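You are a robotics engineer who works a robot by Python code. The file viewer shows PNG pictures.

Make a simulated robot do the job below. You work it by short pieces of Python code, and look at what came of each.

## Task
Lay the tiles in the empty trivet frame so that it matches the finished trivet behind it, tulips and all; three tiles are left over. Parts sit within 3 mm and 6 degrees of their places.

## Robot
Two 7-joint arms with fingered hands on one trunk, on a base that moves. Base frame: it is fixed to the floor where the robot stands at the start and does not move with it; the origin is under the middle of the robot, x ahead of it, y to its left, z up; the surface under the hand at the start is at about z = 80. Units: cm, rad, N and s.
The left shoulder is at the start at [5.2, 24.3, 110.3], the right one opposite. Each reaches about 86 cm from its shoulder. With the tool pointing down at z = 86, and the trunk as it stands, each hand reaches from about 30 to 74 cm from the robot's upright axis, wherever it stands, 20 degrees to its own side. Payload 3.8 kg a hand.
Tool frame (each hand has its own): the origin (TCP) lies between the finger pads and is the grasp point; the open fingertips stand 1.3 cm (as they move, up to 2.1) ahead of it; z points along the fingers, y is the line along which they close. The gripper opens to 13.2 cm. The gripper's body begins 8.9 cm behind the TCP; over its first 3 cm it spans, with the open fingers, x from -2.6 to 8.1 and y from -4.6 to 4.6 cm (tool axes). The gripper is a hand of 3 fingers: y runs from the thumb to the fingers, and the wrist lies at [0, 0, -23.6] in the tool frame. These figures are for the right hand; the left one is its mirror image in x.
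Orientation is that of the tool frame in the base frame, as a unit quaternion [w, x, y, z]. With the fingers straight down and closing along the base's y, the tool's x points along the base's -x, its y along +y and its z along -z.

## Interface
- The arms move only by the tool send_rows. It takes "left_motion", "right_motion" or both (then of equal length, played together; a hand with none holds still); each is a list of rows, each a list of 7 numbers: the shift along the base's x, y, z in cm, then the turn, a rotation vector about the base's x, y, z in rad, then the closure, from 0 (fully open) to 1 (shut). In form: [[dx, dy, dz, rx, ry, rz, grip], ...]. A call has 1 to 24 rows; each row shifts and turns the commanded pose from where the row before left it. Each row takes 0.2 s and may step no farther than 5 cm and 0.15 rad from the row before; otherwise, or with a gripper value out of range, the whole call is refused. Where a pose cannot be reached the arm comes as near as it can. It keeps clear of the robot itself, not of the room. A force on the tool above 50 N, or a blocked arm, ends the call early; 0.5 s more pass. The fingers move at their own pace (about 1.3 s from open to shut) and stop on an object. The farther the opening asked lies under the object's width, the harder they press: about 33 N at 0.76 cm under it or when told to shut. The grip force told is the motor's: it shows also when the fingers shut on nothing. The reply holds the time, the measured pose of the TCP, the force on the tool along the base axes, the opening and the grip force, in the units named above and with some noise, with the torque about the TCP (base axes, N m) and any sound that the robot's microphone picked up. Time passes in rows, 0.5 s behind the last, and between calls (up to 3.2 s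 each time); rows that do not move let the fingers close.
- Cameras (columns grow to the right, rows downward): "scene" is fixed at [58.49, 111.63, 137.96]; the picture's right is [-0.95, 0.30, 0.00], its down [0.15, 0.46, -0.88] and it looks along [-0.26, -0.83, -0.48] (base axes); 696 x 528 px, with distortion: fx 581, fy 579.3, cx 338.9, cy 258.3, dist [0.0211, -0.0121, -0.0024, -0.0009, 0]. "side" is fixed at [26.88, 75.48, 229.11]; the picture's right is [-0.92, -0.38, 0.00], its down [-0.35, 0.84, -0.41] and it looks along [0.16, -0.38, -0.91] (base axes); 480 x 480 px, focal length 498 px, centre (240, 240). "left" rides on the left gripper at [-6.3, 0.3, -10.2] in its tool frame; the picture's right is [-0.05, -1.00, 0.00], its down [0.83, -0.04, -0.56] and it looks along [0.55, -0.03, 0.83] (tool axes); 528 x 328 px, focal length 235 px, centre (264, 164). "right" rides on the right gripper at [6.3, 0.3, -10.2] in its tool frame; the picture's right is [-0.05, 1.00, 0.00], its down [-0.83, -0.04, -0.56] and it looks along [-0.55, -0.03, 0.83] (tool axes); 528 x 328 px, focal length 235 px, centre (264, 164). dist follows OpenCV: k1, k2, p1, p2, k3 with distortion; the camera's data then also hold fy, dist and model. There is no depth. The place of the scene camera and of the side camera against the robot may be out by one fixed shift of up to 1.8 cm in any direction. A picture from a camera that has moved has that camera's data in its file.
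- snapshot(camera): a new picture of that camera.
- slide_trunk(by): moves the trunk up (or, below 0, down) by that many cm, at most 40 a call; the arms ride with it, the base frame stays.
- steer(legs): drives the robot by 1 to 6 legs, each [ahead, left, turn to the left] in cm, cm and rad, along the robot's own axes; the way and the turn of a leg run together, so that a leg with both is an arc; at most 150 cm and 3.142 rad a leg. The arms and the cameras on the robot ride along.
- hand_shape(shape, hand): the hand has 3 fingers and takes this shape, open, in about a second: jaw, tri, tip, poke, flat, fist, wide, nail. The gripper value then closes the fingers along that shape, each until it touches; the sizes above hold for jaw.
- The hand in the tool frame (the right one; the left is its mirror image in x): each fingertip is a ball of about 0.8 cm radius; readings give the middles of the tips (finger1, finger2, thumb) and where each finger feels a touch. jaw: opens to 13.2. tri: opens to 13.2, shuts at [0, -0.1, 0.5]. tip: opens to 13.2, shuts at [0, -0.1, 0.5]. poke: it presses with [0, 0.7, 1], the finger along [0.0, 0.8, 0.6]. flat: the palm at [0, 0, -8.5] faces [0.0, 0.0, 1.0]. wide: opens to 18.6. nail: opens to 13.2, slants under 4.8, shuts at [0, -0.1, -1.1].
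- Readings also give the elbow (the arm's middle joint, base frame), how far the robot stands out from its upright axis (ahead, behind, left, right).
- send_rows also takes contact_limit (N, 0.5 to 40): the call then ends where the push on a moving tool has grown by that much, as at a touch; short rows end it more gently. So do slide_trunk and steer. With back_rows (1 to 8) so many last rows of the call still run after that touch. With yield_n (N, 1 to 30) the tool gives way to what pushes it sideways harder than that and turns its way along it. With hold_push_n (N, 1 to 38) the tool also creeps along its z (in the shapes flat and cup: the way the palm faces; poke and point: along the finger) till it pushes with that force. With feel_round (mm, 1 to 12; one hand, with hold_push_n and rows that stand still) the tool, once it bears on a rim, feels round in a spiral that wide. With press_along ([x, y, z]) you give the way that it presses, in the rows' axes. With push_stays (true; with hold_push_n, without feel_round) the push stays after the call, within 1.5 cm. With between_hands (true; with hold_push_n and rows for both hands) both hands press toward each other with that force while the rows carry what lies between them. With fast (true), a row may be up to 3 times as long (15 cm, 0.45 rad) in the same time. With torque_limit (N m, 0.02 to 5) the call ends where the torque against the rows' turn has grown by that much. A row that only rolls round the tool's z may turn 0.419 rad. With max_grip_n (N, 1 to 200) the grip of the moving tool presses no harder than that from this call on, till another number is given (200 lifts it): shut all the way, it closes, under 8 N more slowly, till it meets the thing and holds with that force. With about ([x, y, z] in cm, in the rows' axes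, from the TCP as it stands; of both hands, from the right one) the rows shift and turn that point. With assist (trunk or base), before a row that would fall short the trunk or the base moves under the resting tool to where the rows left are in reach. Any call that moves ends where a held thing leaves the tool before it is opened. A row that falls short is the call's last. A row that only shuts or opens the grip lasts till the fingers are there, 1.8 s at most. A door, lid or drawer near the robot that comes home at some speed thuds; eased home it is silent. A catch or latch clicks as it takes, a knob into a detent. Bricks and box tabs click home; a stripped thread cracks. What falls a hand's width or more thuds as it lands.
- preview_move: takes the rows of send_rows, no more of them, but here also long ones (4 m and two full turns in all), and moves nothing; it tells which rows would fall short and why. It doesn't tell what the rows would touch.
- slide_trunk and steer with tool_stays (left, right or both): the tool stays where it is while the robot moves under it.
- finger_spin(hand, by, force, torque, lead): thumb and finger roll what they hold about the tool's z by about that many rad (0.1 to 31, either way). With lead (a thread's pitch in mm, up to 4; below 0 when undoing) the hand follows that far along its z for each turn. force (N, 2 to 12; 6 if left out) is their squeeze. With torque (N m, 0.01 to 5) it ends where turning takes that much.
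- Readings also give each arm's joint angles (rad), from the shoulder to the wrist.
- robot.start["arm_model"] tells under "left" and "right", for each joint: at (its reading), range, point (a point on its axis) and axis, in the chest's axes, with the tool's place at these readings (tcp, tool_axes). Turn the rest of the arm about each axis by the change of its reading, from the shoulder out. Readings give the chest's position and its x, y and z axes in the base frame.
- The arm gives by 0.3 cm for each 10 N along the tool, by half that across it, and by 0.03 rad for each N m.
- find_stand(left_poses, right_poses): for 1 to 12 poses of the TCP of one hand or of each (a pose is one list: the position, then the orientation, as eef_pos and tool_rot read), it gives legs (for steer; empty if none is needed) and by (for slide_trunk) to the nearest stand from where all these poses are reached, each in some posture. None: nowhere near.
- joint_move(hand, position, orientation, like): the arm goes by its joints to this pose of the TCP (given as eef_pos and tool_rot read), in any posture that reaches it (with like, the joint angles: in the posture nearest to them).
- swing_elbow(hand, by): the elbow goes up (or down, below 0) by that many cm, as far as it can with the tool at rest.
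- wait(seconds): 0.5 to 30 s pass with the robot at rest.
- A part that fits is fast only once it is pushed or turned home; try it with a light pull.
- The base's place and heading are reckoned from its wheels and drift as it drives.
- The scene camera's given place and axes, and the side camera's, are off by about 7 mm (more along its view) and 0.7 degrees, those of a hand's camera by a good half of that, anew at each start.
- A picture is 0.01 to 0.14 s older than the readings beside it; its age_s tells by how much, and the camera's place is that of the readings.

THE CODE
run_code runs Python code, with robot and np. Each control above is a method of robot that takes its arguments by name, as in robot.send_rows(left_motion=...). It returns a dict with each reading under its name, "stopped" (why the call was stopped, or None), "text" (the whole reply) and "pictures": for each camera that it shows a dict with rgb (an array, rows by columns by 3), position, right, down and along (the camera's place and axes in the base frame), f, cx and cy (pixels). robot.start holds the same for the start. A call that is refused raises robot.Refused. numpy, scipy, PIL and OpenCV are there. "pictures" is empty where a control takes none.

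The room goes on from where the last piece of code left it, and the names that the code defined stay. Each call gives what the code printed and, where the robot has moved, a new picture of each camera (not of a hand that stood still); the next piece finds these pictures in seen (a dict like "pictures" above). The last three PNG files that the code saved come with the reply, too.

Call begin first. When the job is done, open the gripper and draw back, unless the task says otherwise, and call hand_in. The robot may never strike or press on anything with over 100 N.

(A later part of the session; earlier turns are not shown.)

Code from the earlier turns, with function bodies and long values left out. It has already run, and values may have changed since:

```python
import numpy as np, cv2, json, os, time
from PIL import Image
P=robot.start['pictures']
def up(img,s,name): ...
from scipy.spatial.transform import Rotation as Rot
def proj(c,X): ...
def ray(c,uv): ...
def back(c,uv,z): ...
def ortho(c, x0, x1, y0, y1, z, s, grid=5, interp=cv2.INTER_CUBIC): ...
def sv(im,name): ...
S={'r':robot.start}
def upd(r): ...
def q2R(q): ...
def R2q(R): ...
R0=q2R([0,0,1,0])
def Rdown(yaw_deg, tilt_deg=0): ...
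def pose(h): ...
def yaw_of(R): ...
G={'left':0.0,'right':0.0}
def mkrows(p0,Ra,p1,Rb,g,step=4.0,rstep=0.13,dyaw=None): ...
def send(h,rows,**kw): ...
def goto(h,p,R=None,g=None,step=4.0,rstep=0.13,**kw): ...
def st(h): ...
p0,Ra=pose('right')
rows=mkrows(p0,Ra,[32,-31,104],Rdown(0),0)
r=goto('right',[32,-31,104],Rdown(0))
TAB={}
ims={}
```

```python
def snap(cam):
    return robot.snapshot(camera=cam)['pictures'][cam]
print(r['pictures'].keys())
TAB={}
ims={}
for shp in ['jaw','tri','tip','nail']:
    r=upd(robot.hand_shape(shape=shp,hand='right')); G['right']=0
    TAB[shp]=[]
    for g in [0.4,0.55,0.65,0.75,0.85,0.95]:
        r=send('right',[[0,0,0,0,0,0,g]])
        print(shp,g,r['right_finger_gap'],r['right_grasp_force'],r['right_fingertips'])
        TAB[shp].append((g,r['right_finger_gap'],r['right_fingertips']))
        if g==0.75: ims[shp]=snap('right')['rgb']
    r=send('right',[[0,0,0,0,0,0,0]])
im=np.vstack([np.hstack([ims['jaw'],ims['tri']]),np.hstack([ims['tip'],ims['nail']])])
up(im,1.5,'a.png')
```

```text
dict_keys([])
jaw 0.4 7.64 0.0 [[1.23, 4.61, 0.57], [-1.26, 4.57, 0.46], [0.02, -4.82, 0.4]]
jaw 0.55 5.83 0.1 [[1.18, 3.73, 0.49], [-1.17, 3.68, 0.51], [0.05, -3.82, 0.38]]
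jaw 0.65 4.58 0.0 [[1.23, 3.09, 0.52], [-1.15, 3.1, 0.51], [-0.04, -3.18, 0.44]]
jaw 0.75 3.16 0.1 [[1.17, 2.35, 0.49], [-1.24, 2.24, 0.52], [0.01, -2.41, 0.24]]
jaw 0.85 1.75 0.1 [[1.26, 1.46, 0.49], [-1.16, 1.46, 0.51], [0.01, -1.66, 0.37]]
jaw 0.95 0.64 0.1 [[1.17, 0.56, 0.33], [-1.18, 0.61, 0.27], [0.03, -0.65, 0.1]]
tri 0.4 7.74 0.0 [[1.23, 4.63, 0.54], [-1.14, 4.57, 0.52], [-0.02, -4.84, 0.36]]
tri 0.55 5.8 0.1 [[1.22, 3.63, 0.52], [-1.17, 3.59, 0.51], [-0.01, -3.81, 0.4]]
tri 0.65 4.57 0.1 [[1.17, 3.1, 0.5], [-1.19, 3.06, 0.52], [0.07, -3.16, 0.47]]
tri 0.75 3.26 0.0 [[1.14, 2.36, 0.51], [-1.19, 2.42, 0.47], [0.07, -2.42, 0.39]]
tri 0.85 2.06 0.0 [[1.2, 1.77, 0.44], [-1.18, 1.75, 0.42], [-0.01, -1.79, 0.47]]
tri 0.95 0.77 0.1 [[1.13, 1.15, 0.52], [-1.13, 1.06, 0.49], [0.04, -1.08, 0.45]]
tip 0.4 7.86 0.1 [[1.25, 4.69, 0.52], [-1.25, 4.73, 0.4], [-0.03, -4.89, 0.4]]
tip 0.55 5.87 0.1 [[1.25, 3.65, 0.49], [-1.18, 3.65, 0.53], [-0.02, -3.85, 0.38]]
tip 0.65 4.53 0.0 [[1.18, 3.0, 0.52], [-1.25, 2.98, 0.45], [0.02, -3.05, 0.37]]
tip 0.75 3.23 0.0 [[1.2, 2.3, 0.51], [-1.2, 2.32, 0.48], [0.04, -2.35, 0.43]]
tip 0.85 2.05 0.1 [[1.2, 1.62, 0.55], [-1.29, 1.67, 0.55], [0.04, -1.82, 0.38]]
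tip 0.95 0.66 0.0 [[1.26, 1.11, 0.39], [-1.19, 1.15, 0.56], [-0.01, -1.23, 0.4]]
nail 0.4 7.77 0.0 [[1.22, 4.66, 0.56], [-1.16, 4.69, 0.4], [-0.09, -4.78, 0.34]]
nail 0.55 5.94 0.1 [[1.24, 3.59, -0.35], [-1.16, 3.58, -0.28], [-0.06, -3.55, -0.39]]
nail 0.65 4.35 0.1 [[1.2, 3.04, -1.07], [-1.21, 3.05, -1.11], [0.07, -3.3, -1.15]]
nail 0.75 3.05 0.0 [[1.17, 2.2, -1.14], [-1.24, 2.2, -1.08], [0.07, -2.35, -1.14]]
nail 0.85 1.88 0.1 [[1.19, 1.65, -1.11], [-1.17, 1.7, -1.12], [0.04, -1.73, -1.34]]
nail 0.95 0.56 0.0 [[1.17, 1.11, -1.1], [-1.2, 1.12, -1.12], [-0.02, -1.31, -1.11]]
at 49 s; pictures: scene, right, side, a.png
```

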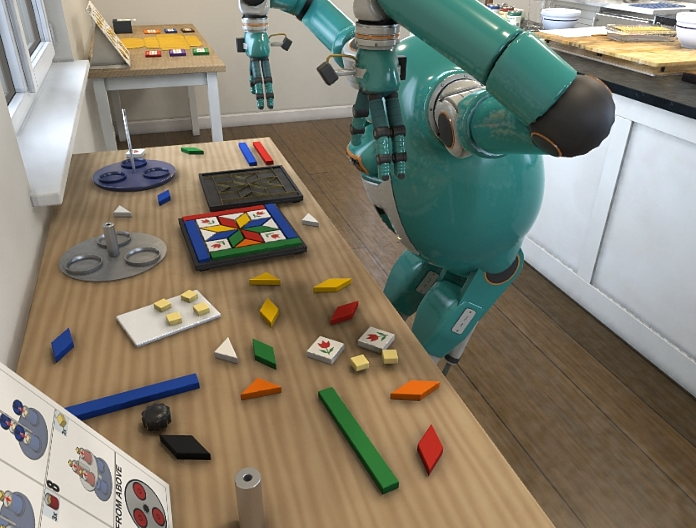

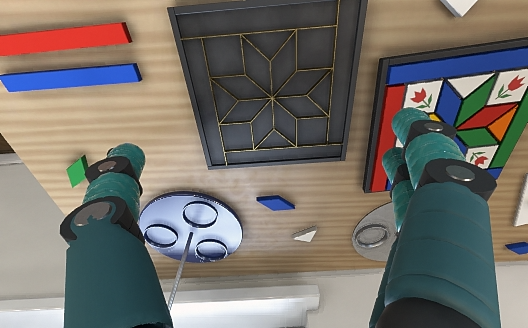

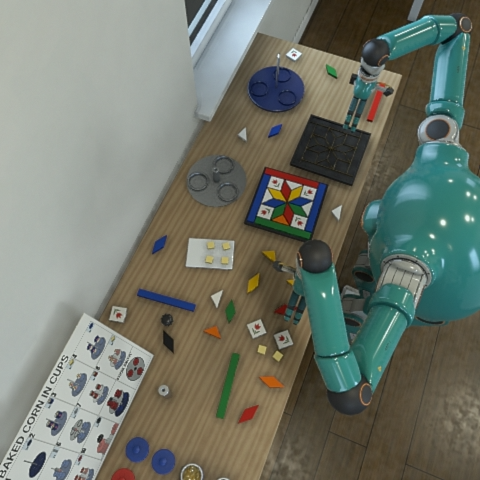

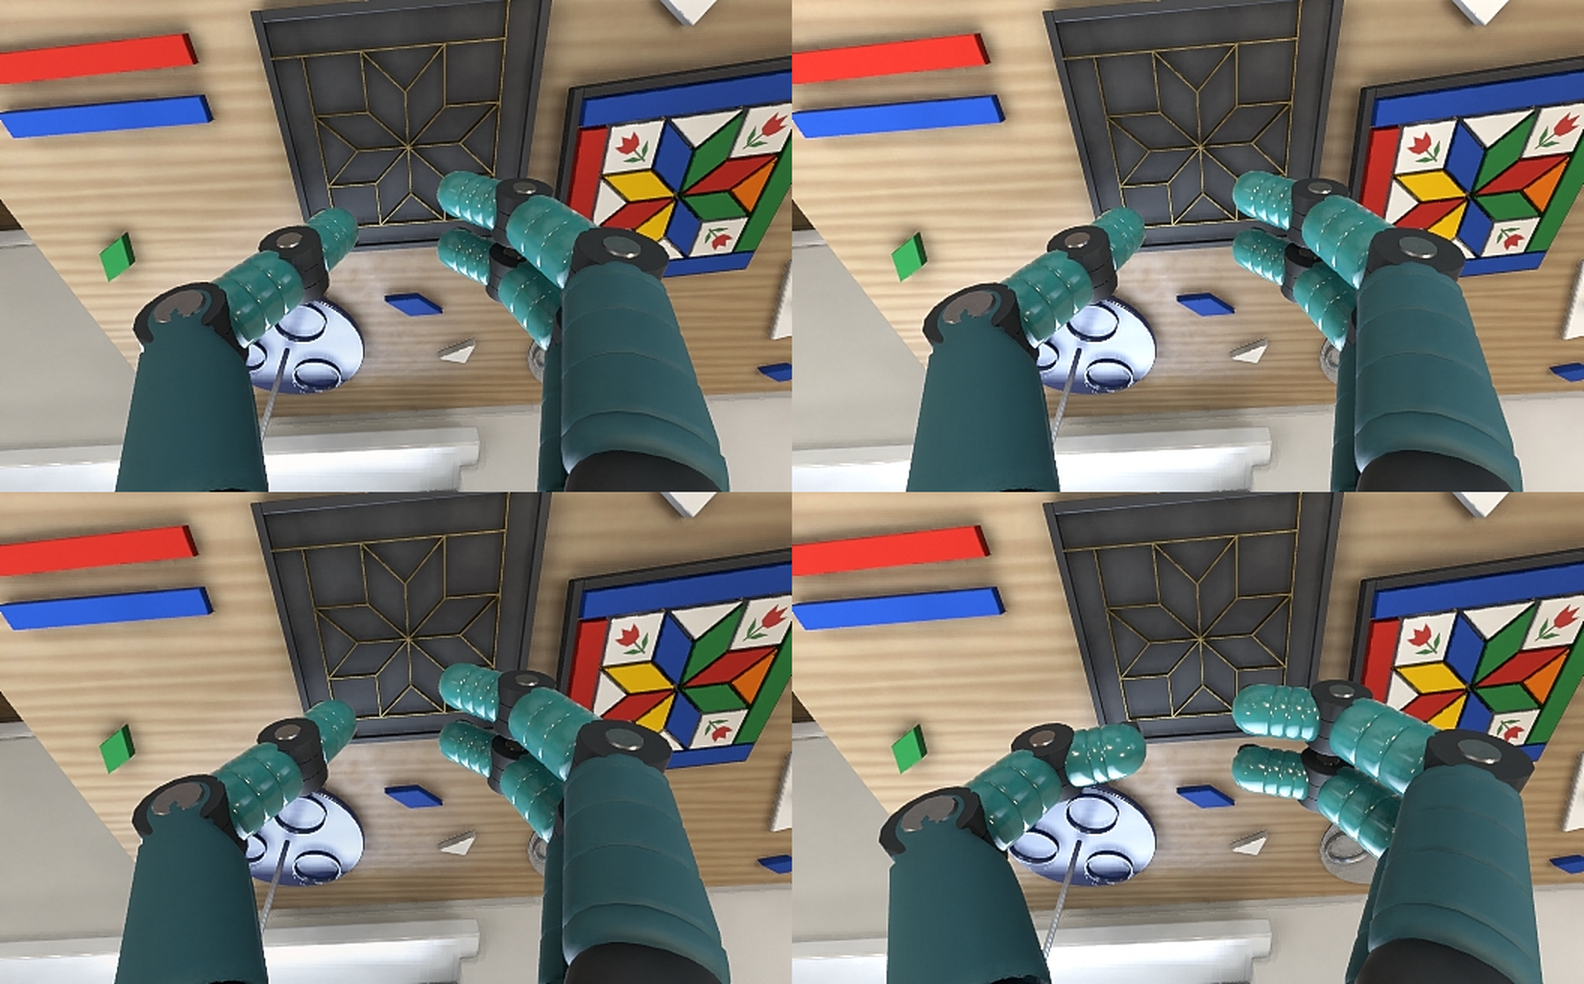

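```python
r=upd(robot.hand_shape(shape='jaw',hand='right')); G['right']=0
def gotoyaw(h,p,yaw,g=None,tilt=0,cur=None,**kw):
    # unwrapped yaw path
    p0,Ra=pose(h)
    y0=YAW[h]
    if g is None: g=G[h]
    n=int(max(1,np.ceil(abs(yaw-y0)/100)))
    rows=[]; pp=p0; Rp=Ra
    for i in range(1,n+1):
        pi=p0+(np.asarray(p,float)-p0)*i/n; Ri=Rdown(y0+(yaw-y0)*i/n,tilt*i/n if n>1 else tilt)
        rows+=mkrows(pp,Rp,pi,Ri,g,kw.get('step',4.0),0.14); pp,Rp=pi,Ri
    kw.pop('step',None)
    r=send(h,rows,**kw)
    ya=yaw_of(pose(h)[1]); YAW[h]=ya+360*round((yaw-ya)/360)
    return r
YAW={'left':0.,'right':0.}
VIEWS=[]
def view(h,tag=''):
    r=upd(robot.wait(seconds=0.5))
    c=snap(h); c['tcp']=pose(h); c['tag']=tag; c['hand']=h; c['q']=r[h+'_joint angles']; c['base']=r['robot x, y, heading']
    VIEWS.append(c); return c
FC=np.array([36.5,-31.0])
for yaw,z,off in [(0,104,4),(0,95,1),(45,96,1),(90,96,1),(125,98,1),(-45,96,1),(-90,96,1),(-135,96,1),(-180,97,1),(-180,104,3),(-90,104,3),(0,90,0)]:
    a=np.radians(yaw)
    p=[FC[0]-off*np.cos(a),FC[1]-off*np.sin(a),z]
    r=gotoyaw('right',p,yaw)
    c=view('right','cal'); st('right')
    if r['stopped']: break
def sheet(vs,cols=3,s=1):
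    ims=[v['rgb'] if isinstance(v,dict) else v for v in vs]
    while len(ims)%cols: ims.append(np.zeros_like(ims[0]))
    im=np.vstack([np.hstack(ims[i:i+cols]) for i in range(0,len(ims),cols)])
    return im if s==1 else cv2.resize(im,None,fx=s,fy=s,interpolation=cv2.INTER_CUBIC)
sv(sheet(VIEWS),'a.png')
```

```text
right pos [ 32.69 -31.05 103.87] yaw -0.1 z [ 0.     0.002 -1.   ] gap 13.13 gf 0.1 F [-0.3, 0.1, -0.8] q [1.632, 1.861, -0.756, 2.309, 2.096, -1.712, -0.6] elb [13.76, -54.1, 122.08] base [0.23, -0.2, -0.003]
right pos [ 35.18 -31.21  95.14] yaw 0.2 z [-0.004 -0.004 -1.   ] gap 13.13 gf 0.0 F [-0.3, -0.3, 0.2] q [1.443, 1.796, -0.869, 2.339, 1.848, -1.52, -0.614] elb [15.84, -53.64, 119.84] base [0.23, -0.2, -0.003]
right pos [ 35.76 -31.59  95.85] yaw 45.1 z [ 0.001  0.003 -1.   ] gap 13.13 gf 0.0 F [0.5, 0.3, 0.0] q [1.414, 1.791, -0.815, 2.304, 1.866, -1.541, -1.421] elb [15.77, -53.82, 119.54] base [0.23, -0.2, -0.003]
right pos [ 36.5  -32.    96.08] yaw 89.8 z [ 0.001  0.004 -1.   ] gap 13.13 gf 0.1 F [-0.5, 0.2, 0.3] q [1.429, 1.784, -0.836, 2.276, 1.859, -1.546, -2.224] elb [15.99, -53.94, 119.48] base [0.23, -0.2, -0.003]
right pos [ 37.11 -31.73  98.  ] yaw 125.3 z [ 0.003  0.001 -1.   ] gap 13.13 gf 0.0 F [-0.5, 0.7, 0.3] q [1.438, 1.752, -0.771, 2.239, 1.887, -1.62, -2.834] elb [16.61, -53.6, 119.34] base [0.23, -0.2, -0.003]
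right pos [ 35.73 -30.25  96.  ] yaw -45.0 z [ 0.003  0.001 -1.   ] gap 13.13 gf 0.1 F [0.4, 0.1, 0.3] q [1.496, 1.752, -0.866, 2.321, 1.864, -1.56, 0.211] elb [17.21, -53.87, 118.89] base [0.23, -0.2, -0.003]
right pos [ 36.35 -30.08  95.98] yaw -90.2 z [ 0.  0. -1.] gap 13.13 gf 0.0 F [-0.4, 0.9, -0.1] q [1.597, 1.74, -0.965, 2.3, 1.864, -1.559, 0.997] elb [17.92, -53.4, 119.05] base [0.23, -0.2, -0.003]
right pos [ 37.58 -30.26  96.14] yaw -135.1 z [-0.002 -0.001 -1.   ] gap 13.13 gf 0.1 F [-0.2, 0.0, 0.7] q [1.597, 1.723, -0.965, 2.267, 1.857, -1.573, 1.761] elb [18.6, -53.38, 119.02] base [0.23, -0.2, -0.003]
right pos [ 37.4  -31.11  96.74] yaw 180.0 z [ 0.006 -0.002 -1.   ] gap 13.13 gf 0.0 F [0.6, 0.5, 0.0] q [1.677, 1.761, -1.04, 2.264, 1.878, -1.564, 2.51] elb [17.44, -53.13, 119.86] base [0.23, -0.2, -0.003]
right pos [ 39.35 -31.06 103.82] yaw -179.9 z [ 0.  0. -1.] gap 13.13 gf 0.2 F [0.3, -0.7, 1.1] q [1.798, 1.686, -0.953, 2.091, 1.977, -1.773, 2.482] elb [19.62, -52.42, 120.35] base [0.23, -0.2, -0.003]
right pos [ 36.55 -27.88 104.31] yaw -89.8 z [ 0.    -0.003 -1.   ] gap 13.13 gf 0.0 F [-0.5, 0.1, 0.2] q [1.756, 1.634, -0.819, 2.199, 2.032, -1.808, 1.089] elb [20.95, -51.78, 119.6] base [0.23, -0.2, -0.003]
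right pos [ 36.6  -31.11  90.03] yaw 0.0 z [-0.002 -0.004 -1.   ] gap 13.13 gf 0.0 F [0.0, -0.9, 0.0] q [1.309, 1.716, -0.853, 2.313, 1.714, -1.468, -0.593] elb [17.55, -53.82, 116.62] base [0.23, -0.2, -0.003]
at 77 s; pictures: scene, right, side, a.png
```

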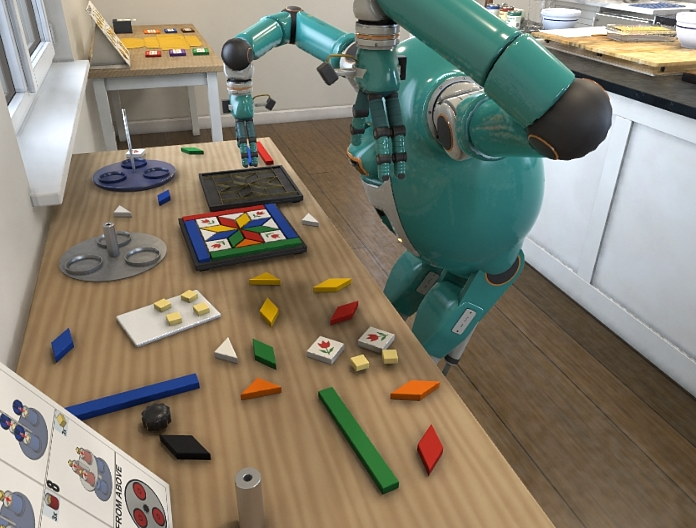

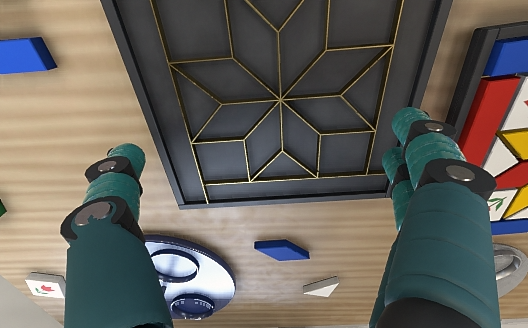

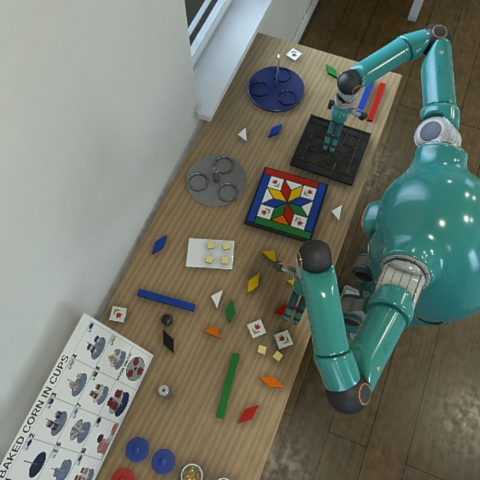

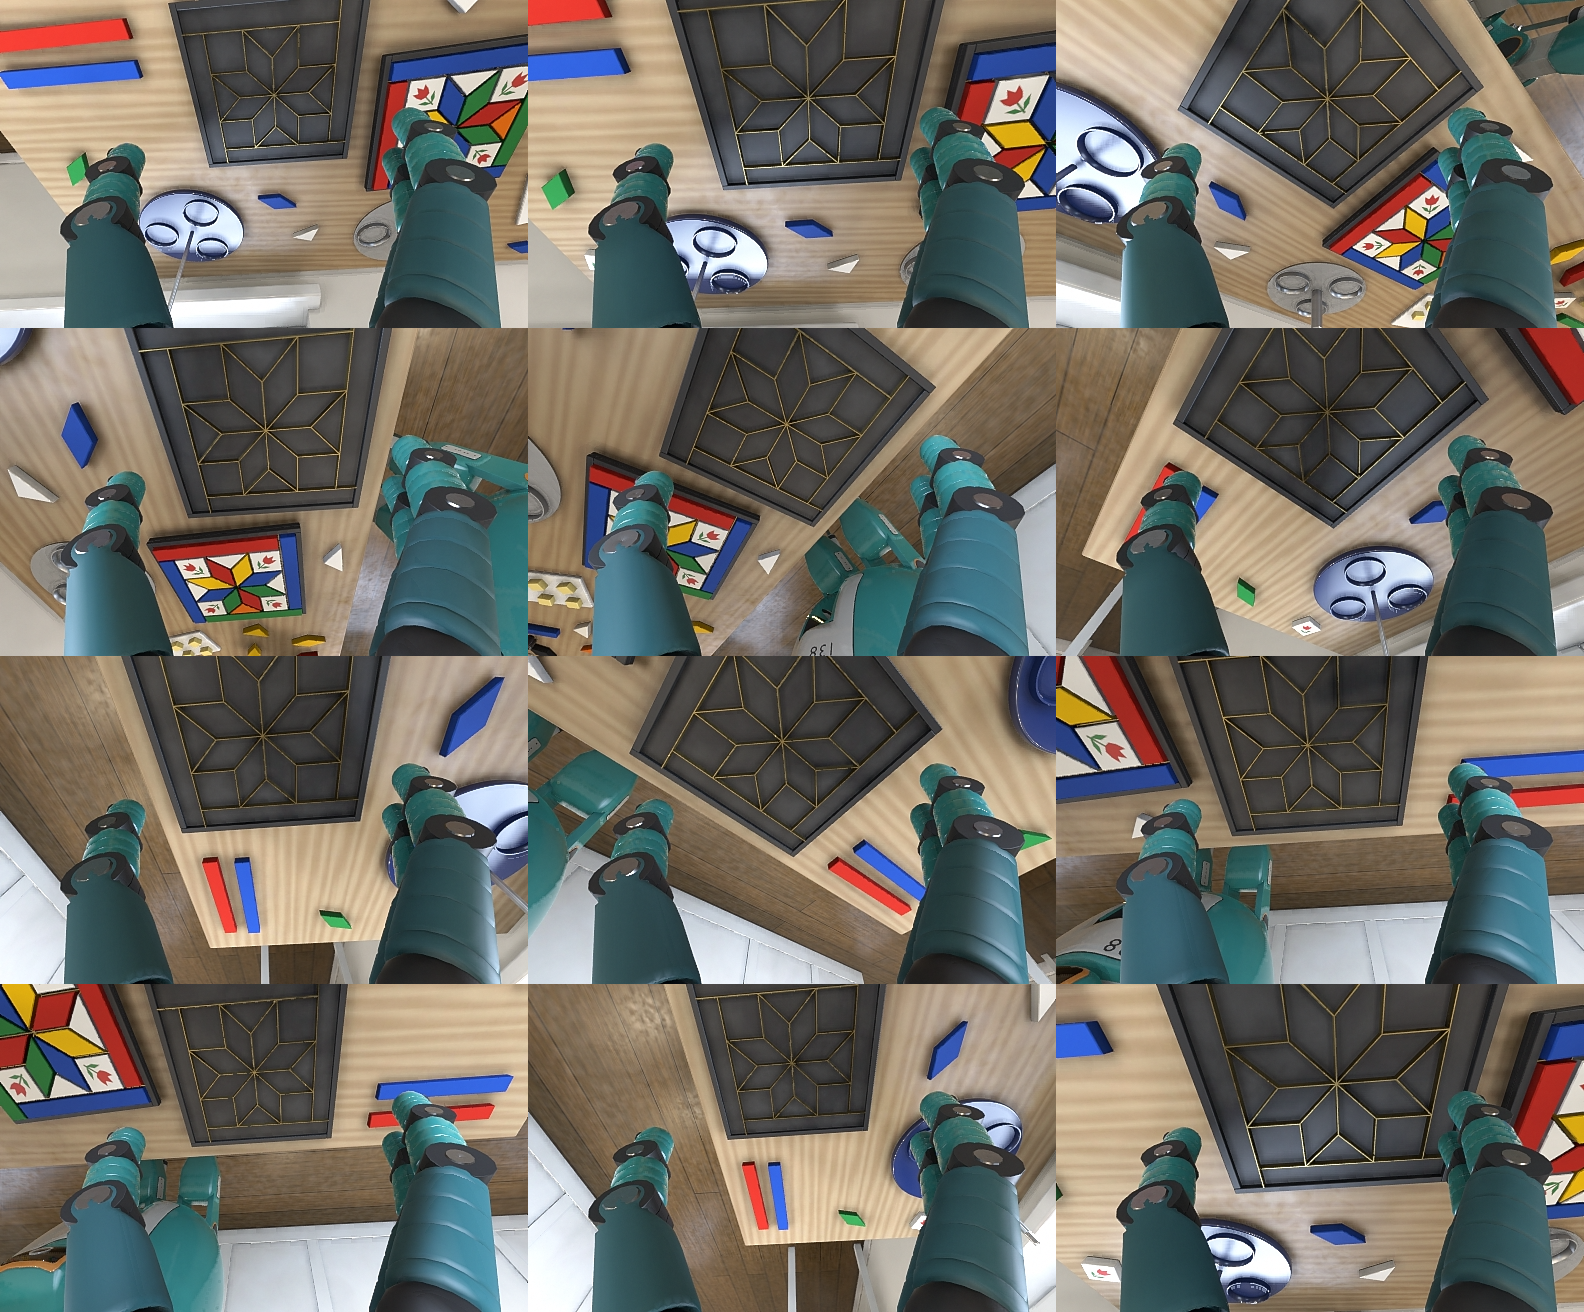

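```python
from scipy.optimize import least_squares
from scipy.ndimage import map_coordinates, gaussian_filter
def rot2(t): return np.array([[np.cos(t),-np.sin(t)],[np.sin(t),np.cos(t)]])
def ribsegs(a):
    s=a/np.sqrt(2); h=a+s; segs=[]
    for k in range(8):
        d=np.array([np.cos(k*np.pi/4),np.sin(k*np.pi/4)])
        segs.append((0*d,a*d))
        for sg in (-1,1):
            e=np.array([np.cos((k+sg)*np.pi/4),np.sin((k+sg)*np.pi/4)])
            segs.append((a*d,a*d+a*e))
    for k in range(4):
        R=rot2(k*np.pi/2)
        for (u0,u1) in [(-h,-s),(-s,s),(s,h)]:
            segs.append((R@[h,u0],R@[h,u1]))
    return np.array(segs)
CAL={'right':np.zeros(6),'left':np.zeros(6)}
def corr(c,cal=None):
    if cal is None: cal=CAL[c['hand']]
    M=np.stack([c['right'],c['down'],c['along']],1)
    M=Rot.from_matrix(M).as_matrix()
    M2=M@Rot.from_rotvec(cal[3:6]).as_matrix()
    d=dict(c); d['position']=np.asarray(c['position'])+M@cal[:3]; d['right'],d['down'],d['along']=M2.T
    return d
def fpts(fp,uv,dz=0):
    w=np.asarray(uv)@rot2(fp[3]).T+fp[:2]
    return np.concatenate([w,np.full(w.shape[:-1]+(1,),fp[2]+dz)],-1)
def samp(img,uv): return map_coordinates(img,[uv[...,1]-.5,uv[...,0]-.5],order=1,mode='nearest')
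def yellowness(c):
    f=c['rgb'].astype(float); return (f[...,0]+f[...,1])/2-f[...,2]*0.9
def handmask(c):
    f=c['rgb'].astype(float)
    m=((f[...,1]-f[...,0]>18)&(f[...,2]-f[...,0]>12)&(abs(f[...,1]-f[...,2])<35)).astype(np.uint8)
    return cv2.dilate(m,np.ones((9,9),np.uint8))
def ribmeas(c,cc,fp,a,W=6,segidx=None):
    Y=yellowness(c); hm=handmask(c); out=[]
    segs=ribsegs(a); ts=np.linspace(-W,W,int(8*W+1))
    for i,(p,q) in enumerate(segs):
        if segidx is not None and i not in segidx: continue
        for t in (0.3,0.5,0.7):
            uv=proj(cc,fpts(fp,np.array([p+(q-p)*(t+dt) for dt in np.linspace(-.09,.09,7)])))
            if uv[:,0].min()<W+2 or uv[:,0].max()>526-W or uv[:,1].min()<W+2 or uv[:,1].max()>326-W: continue
            if hm[int(uv[3,1]),int(uv[3,0])]: continue
            d=uv[-1]-uv[0]; d/=np.linalg.norm(d); n=np.array([-d[1],d[0]])
            pr=samp(Y,uv[:,None,:]+ts[None,:,None]*n).mean(0)
            b=np.percentile(pr,25); k=pr.argmax()
            if pr[k]-b<10 or b>25 or k<3 or k>len(ts)-4: continue
            w=np.clip(pr-b-0.35*(pr[k]-b),0,None)*(abs(ts-ts[k])<2.5)
            o=(w*ts).sum()/w.sum()
            out.append((i,t,*(uv[3]+o*n),*n))
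    return np.array(out)
def ribres(cc,fp,a,m):
    segs=ribsegs(a)[m[:,0].astype(int)]
    uv=proj(cc,fpts(fp,segs[:,0]+(segs[:,1]-segs[:,0])*m[:,1:2]))
    return ((uv-m[:,2:4])*m[:,4:6]).sum(1)
# initial guess by triangulating the centre
cen=[(274,95),(808-528,98),(1327-1056,100),(266,430-328),(786-528,424-328),(1327-1056,412-328),(262,736-656),(781-528,741-656),(1308-1056,745-656),(254,1072-984),(792-528,1064-984),(1336-1056,1084-984)]
def f(x): return np.concatenate([proj(corr(c,np.r_[x[3:6],0,0,0]),x[:3])-np.array(u)-.5 for c,u in zip(VIEWS,cen)]+[x[3:6]*1])
s=least_squares(f,[36.5,-31,81,0,0,0]); print(s.x,np.round(s.fun,1))
CAL['right'][:3]=s.x[3:6]
sv(np.hstack([ortho(corr(VIEWS[i]),22,51,-46,-16,s.x[2],26,5) for i in (1,8)]),'a.png')
```

```text
[ 3.64610864e+01 -2.97374491e+01  8.25667309e+01  3.48546329e-02
  1.41648879e-01  3.43226234e-02] [-0.  -0.2 -0.7  0.6  0.6 -1.1 -0.5  0.  -0.2  1.7  0.2 -0.9  0.9 -0.2
  1.4  1.  -0.5 -0.7 -0.1 -0.2 -1.1 -0.4 -0.3  0.1  0.   0.1  0. ]
at 77 s; pictures: a.png
```

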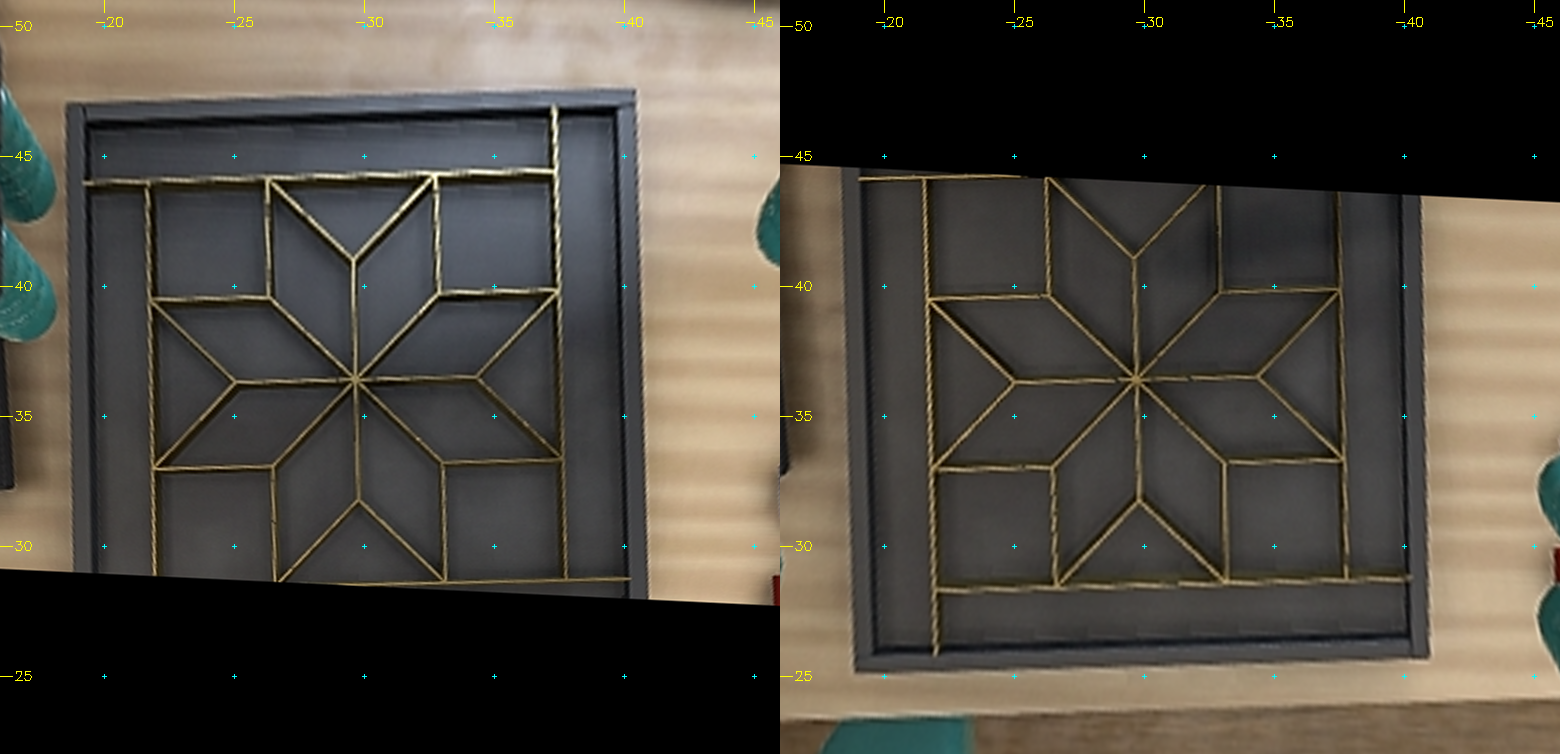

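```python
FP=np.array([36.46,-29.72,82.55,np.radians(1.2)]); A=4.6
cv_=[v for v in VIEWS if v['tag']=='cal']
for W in (6,4,3):
    ms=[ribmeas(c,corr(c),FP,A,W) for c in cv_]
    def f(x):
        return np.concatenate([ribres(corr(c,x[5:11]),x[:4],x[4],m) for c,m in zip(cv_,ms)]+[x[5:8]/0.4*0.5,x[8:11]/0.007*0.5])
    s=least_squares(f,np.r_[FP,A,CAL['right']],loss='soft_l1',f_scale=0.5)
    FP=s.x[:4]; A=s.x[4]; CAL['right']=s.x[5:11]
    print(np.round(s.x,4),np.std(s.fun),[len(m) for m in ms])
for c,m in zip(cv_,ms):
    e=ribres(corr(c),FP,A,m)
    s2=least_squares(lambda x:ribres(corr(c),x,A,m),FP,loss='soft_l1',f_scale=0.3)
    print(np.round(c['tcp'][0],1),round(yaw_of(c['tcp'][1])),'rms %.2f -> %.2f'%(e.std(),s2.fun.std()),np.round((s2.x-FP)[:3],3),round(np.degrees(s2.x[3]-FP[3]),2))
for c in cv_[:4]:
    p,R=c['tcp']; M=np.stack([c['right'],c['down'],c['along']],1)
    print(R.inv().apply(c['position']-p), np.round(R.inv().as_matrix()@M,4).tolist())
```

```text
[ 3.64963e+01 -2.96836e+01  8.12684e+01 -6.40000e-03  4.81320e+00
  2.63000e-02 -2.49500e-01  7.57000e-02 -1.20000e-03 -7.80000e-03
  2.78000e-02] 0.5723665646239664 [108, 100, 102, 105, 102, 93, 88, 95, 96, 108, 104, 88]
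[ 3.64962e+01 -2.96834e+01  8.12751e+01 -6.00000e-03  4.81240e+00
  2.53000e-02 -2.56800e-01  8.20000e-02 -1.40000e-03 -7.60000e-03
  2.75000e-02] 0.5749871466357651 [108, 101, 102, 105, 102, 93, 88, 96, 96, 108, 105, 89]
[ 3.64959e+01 -2.96824e+01  8.12552e+01 -5.50000e-03  4.81140e+00
  2.85000e-02 -2.75500e-01  1.10600e-01 -1.40000e-03 -7.60000e-03
  2.71000e-02] 0.5649642711784593 [108, 102, 102, 106, 100, 94, 89, 98, 97, 108, 105, 89]
[ 32.7 -31.  103.9] 0 rms 0.42 -> 0.12 [ 0.027 -0.068  0.039] 0.0
[ 35.2 -31.2  95.1] 0 rms 0.45 -> 0.14 [-0.018  0.055  0.003] -0.01
[ 35.8 -31.6  95.8] 45 rms 0.43 -> 0.10 [ 0.025 -0.051 -0.039] -0.04
[ 36.5 -32.   96.1] 90 rms 0.31 -> 0.09 [0.005 0.038 0.022] -0.06
[ 37.1 -31.7  98. ] 125 rms 1.23 -> 0.05 [ 0.044 -0.192 -0.028] -0.0
[ 35.7 -30.2  96. ] -45 rms 0.54 -> 0.16 [ 0.018 -0.07   0.016] 0.01
[ 36.4 -30.1  96. ] -90 rms 0.38 -> 0.13 [-0.05  -0.019 -0.049] 0.11
[ 37.6 -30.3  96.1] -135 rms 0.59 -> 0.09 [0.012 0.087 0.049] 0.12
[ 37.4 -31.1  96.7] 180 rms 0.43 -> 0.10 [-0.021 -0.014  0.128] 0.08
[ 39.4 -31.1 103.8] -180 rms 0.33 -> 0.10 [-0.042 -0.041  0.003] 0.07
[ 36.6 -27.9 104.3] -90 rms 0.63 -> 0.10 [0.1   0.058 0.   ] -0.04
[ 36.6 -31.1  90. ] 0 rms 0.39 -> 0.22 [ 0.006  0.036 -0.039] 0.01
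[  6.39074784   0.3778385  -10.30925216] [[-0.0517, -0.8305, -0.5547], [0.9987, -0.0424, -0.0296], [0.0011, -0.5554, 0.8316]]
[  6.40918145   0.32504682 -10.11577173] [[-0.0514, -0.8302, -0.5551], [0.9986, -0.0428, -0.0284], [-0.0002, -0.5558, 0.8314]]
[  6.21640408   0.38616345 -10.14586606] [[-0.0536, -0.8301, -0.555], [0.9985, -0.044, -0.0305], [0.0008, -0.5559, 0.8312]]
[  6.15842998   0.30947565 -10.14666768] [[-0.0528, -0.8302, -0.5551], [0.9986, -0.0428, -0.0309], [0.0018, -0.5559, 0.8312]]
at 77 s; pictures: none, as the robot has not moved
```

```python
ps=[];cs=[];rs=[]
t=time.time()
for i in range(8):
    r=upd(robot.wait(seconds=0.5)); ps.append(r['right_eef_pos']); rs.append(r['right_tool_rot'])
    c=snap('right'); cs.append(np.r_[c['position'],c['along'],c['right']])
print(time.time()-t)
print(np.array(ps),np.array(rs)); print(np.round(np.array(cs),4))
cs=[]
for i in range(4):
    c=snap('right'); cs.append(np.r_[c['position'],c['along']])
print(np.round(np.array(cs),4))
print(robot.snapshot(camera='right')['text'])
```

```text
11.102353811264038
[[ 36.6  -31.1   90.04]
 [ 36.6  -31.1   90.04]
 [ 36.6  -31.11  90.04]
 [ 36.6  -31.11  90.04]
 [ 36.6  -31.11  90.04]
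 [ 36.6  -31.11  90.04]
 [ 36.6  -31.11  90.04]
 [ 36.6  -31.11  90.04]] [[-0.001  0.     1.    -0.002]
 [-0.002  0.     1.    -0.002]
 [-0.002  0.     1.    -0.002]
 [-0.002  0.     1.    -0.002]
 [-0.002  0.     1.    -0.002]
 [-0.002  0.     1.    -0.002]
 [-0.002  0.     1.    -0.002]
 [-0.002  0.     1.    -0.002]]
[[ 3.0410e+01 -3.0660e+01  1.0027e+02  5.4950e-01 -3.0000e-02 -8.3490e-01
   5.1500e-02  9.9870e-01 -2.0000e-03]
 [ 3.0410e+01 -3.0660e+01  1.0027e+02  5.4950e-01 -3.0100e-02 -8.3490e-01
   5.1600e-02  9.9870e-01 -2.0000e-03]
 [ 3.0410e+01 -3.0660e+01  1.0027e+02  5.4940e-01 -3.0200e-02 -8.3490e-01
   5.1700e-02  9.9870e-01 -2.1000e-03]
 [ 3.0410e+01 -3.0660e+01  1.0027e+02  5.4940e-01 -3.0200e-02 -8.3490e-01
   5.1700e-02  9.9870e-01 -2.1000e-03]
 [ 3.0410e+01 -3.0660e+01  1.0027e+02  5.4940e-01 -3.0200e-02 -8.3490e-01
   5.1700e-02  9.9870e-01 -2.1000e-03]
 [ 3.0410e+01 -3.0660e+01  1.0027e+02  5.4940e-01 -3.0100e-02 -8.3490e-01
   5.1700e-02  9.9870e-01 -2.1000e-03]
 [ 3.0410e+01 -3.0660e+01  1.0027e+02  5.4940e-01 -3.0100e-02 -8.3490e-01
   5.1700e-02  9.9870e-01 -2.1000e-03]
 [ 3.0410e+01 -3.0660e+01  1.0027e+02  5.4940e-01 -3.0200e-02 -8.3490e-01
   5.1700e-02  9.9870e-01 -2.1000e-03]]
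[[ 3.0410e+01 -3.0660e+01  1.0027e+02  5.4940e-01 -3.0200e-02 -8.3490e-01]
 [ 3.0410e+01 -3.0660e+01  1.0027e+02  5.4940e-01 -3.0200e-02 -8.3490e-01]
 [ 3.0410e+01 -3.0660e+01  1.0027e+02  5.4940e-01 -3.0200e-02 -8.3490e-01]
 [ 3.0410e+01 -3.0660e+01  1.0027e+02  5.4940e-01 -3.0200e-02 -8.3490e-01]]
taken
at 82 s; pictures: scene, side
```

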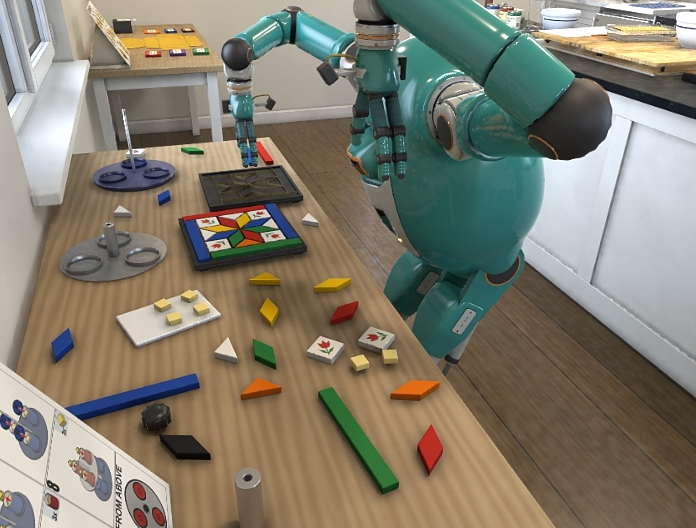

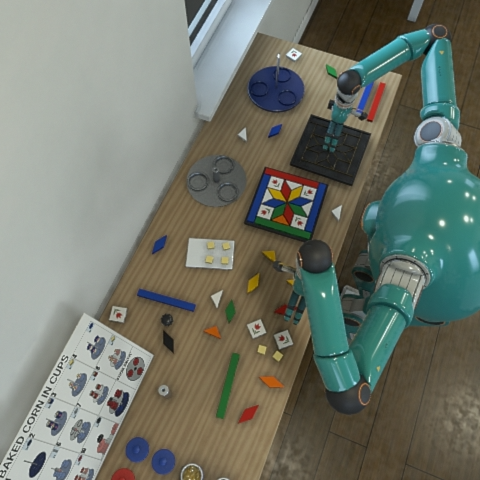

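```python
def Rt(yaw,ty=0,tx=0): return Rot.from_euler('z',yaw,degrees=True)*R0*Rot.from_euler('y',ty,degrees=True)*Rot.from_euler('x',tx,degrees=True)
n0=len(VIEWS)
for p,R in [([36,-31,98],Rt(0)),([31,-22,100],Rt(0)),([31,-39,100],Rt(0)),([40,-38,100],Rt(0)),([40,-22,100],Rt(0)),([29,-30,96],Rt(0)),
            ([41,-30,94],Rt(0,25)),([42,-30,102],Rt(0,25)),([34,-26,95],Rt(0,0,20)),([34,-34,95],Rt(0,0,-20)),([33,-30,96],Rt(0,-12))]:
    p0,Ra=pose('right'); rows=mkrows(p0,Ra,p,R,0)
    pv=robot.preview_move(right_motion=rows)
    if 'every row is in reach' not in pv['text']: print('skip',p,pv['text'][:200]); continue
    r=send('right',rows); view('right','cal'); st('right')
    if r['stopped']: break
goto('right',[36,-28,100],Rt(0))
for p,R in [([41,-4,100],Rt(0)),([41,-4,93],Rt(0))]:
    r=goto('right',p,R); view('right','model'); st('right')
sv(sheet(VIEWS[n0:]),'a.png')
up(VIEWS[-1]['rgb'],3,'b.png')
```

```text
right pos [ 35.78 -30.79  98.2 ] yaw 0.0 z [ 0.002  0.008 -1.   ] gap 13.13 gf 0.1 F [1.3, -0.3, 0.0] q [1.543, 1.785, -0.831, 2.292, 1.932, -1.609, -0.609] elb [16.49, -53.93, 119.39] base [0.23, -0.2, -0.003]
right pos [ 31.   -22.21  99.79] yaw -0.0 z [ 0.002 -0.006 -1.   ] gap 13.13 gf 0.1 F [-0.6, 0.4, -0.1] q [1.719, 1.524, -0.775, 2.466, 2.03, -1.714, -0.143] elb [24.0, -50.77, 118.16] base [0.23, -0.2, -0.003]
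right pos [ 31.05 -38.72  99.92] yaw -0.0 z [ 0.    -0.002 -1.   ] gap 13.13 gf 0.1 F [-0.2, 0.3, -0.3] q [1.452, 2.203, -0.873, 2.304, 2.066, -1.475, -0.997] elb [4.68, -52.57, 125.18] base [0.23, -0.2, -0.003]
right pos [ 40.34 -38.1   99.99] yaw -0.0 z [-0.002  0.002 -1.   ] gap 13.13 gf 0.0 F [-0.9, -0.6, -0.4] q [1.428, 1.82, -0.782, 2.023, 1.899, -1.662, -0.913] elb [14.99, -54.07, 119.73] base [0.23, -0.2, -0.003]
right pos [ 39.81 -21.96 100.2 ] yaw -0.1 z [ 0.     0.002 -1.   ] gap 13.13 gf 0.0 F [-0.1, 0.5, -0.1] q [1.677, 1.36, -0.824, 2.159, 1.861, -1.805, -0.323] elb [27.92, -48.31, 116.2] base [0.23, -0.2, -0.003]
right pos [ 29.33 -30.29  95.8 ] yaw -0.0 z [ 0.     0.002 -1.   ] gap 13.13 gf 0.1 F [0.3, -0.4, -0.3] q [1.047, 1.988, -0.414, 2.512, 1.988, -1.412, -0.574] elb [10.94, -53.64, 122.94] base [0.23, -0.2, -0.003]
right pos [ 40.66 -29.86  93.89] yaw -0.0 z [-0.422 -0.005 -0.907] gap 13.13 gf 0.1 F [1.0, -0.3, -0.2] q [1.489, 1.321, -0.888, 1.77, 1.927, -1.991, -0.681] elb [27.96, -48.81, 111.45] base [0.23, -0.2, -0.003]
right pos [ 42.09 -30.03 102.09] yaw -0.1 z [-0.42   0.002 -0.908] gap 13.13 gf 0.1 F [-0.4, 0.1, 0.6] q [1.876, 1.375, -1.197, 1.651, 2.1, -2.016, -0.747] elb [28.63, -47.7, 118.84] base [0.23, -0.2, -0.003]
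right pos [ 33.82 -25.76  95.33] yaw 0.3 z [-0.001 -0.339 -0.941] gap 13.13 gf 0.0 F [-0.2, -0.2, 0.2] q [1.93, 1.367, -1.312, 2.421, 1.758, -1.806, -0.094] elb [28.09, -47.08, 120.11] base [0.23, -0.2, -0.003]
right pos [ 34.07 -34.09  94.9 ] yaw -0.2 z [ 0.001  0.341 -0.94 ] gap 13.13 gf 0.1 F [-0.5, -0.4, -0.1] q [1.662, 2.079, -1.347, 2.222, 2.152, -1.196, -1.136] elb [7.54, -54.23, 122.8] base [0.23, -0.2, -0.003]
right pos [ 33.29 -30.09  95.78] yaw 0.1 z [ 0.199  0.    -0.98 ] gap 13.13 gf 0.0 F [0.1, 0.3, -0.1] q [0.508, 2.562, -0.178, 2.508, 2.093, -0.702, -0.784] elb [8.47, -42.7, 137.17] base [0.23, -0.2, -0.003]
right pos [ 38.75 -14.   100.03] yaw 0.1 z [ 0.008  0.002 -1.   ] gap 13.13 gf 0.1 F [0.4, 0.6, 0.1] q [-0.796, 2.56, 1.52, 2.009, 2.005, -1.431, -0.318] elb [26.86, -41.43, 126.15] base [0.23, -0.2, -0.003]
right pos [ 38.91 -14.   100.05] yaw -0.3 z [ 0.006 -0.    -1.   ] gap 13.13 gf 0.1 F [0.3, -0.3, 0.6] q [-0.796, 2.56, 1.518, 2.005, 2.005, -1.431, -0.312] elb [26.89, -41.28, 126.63] base [0.23, -0.2, -0.003]
at 107 s; pictures: scene, right, side, a.png, b.png
```

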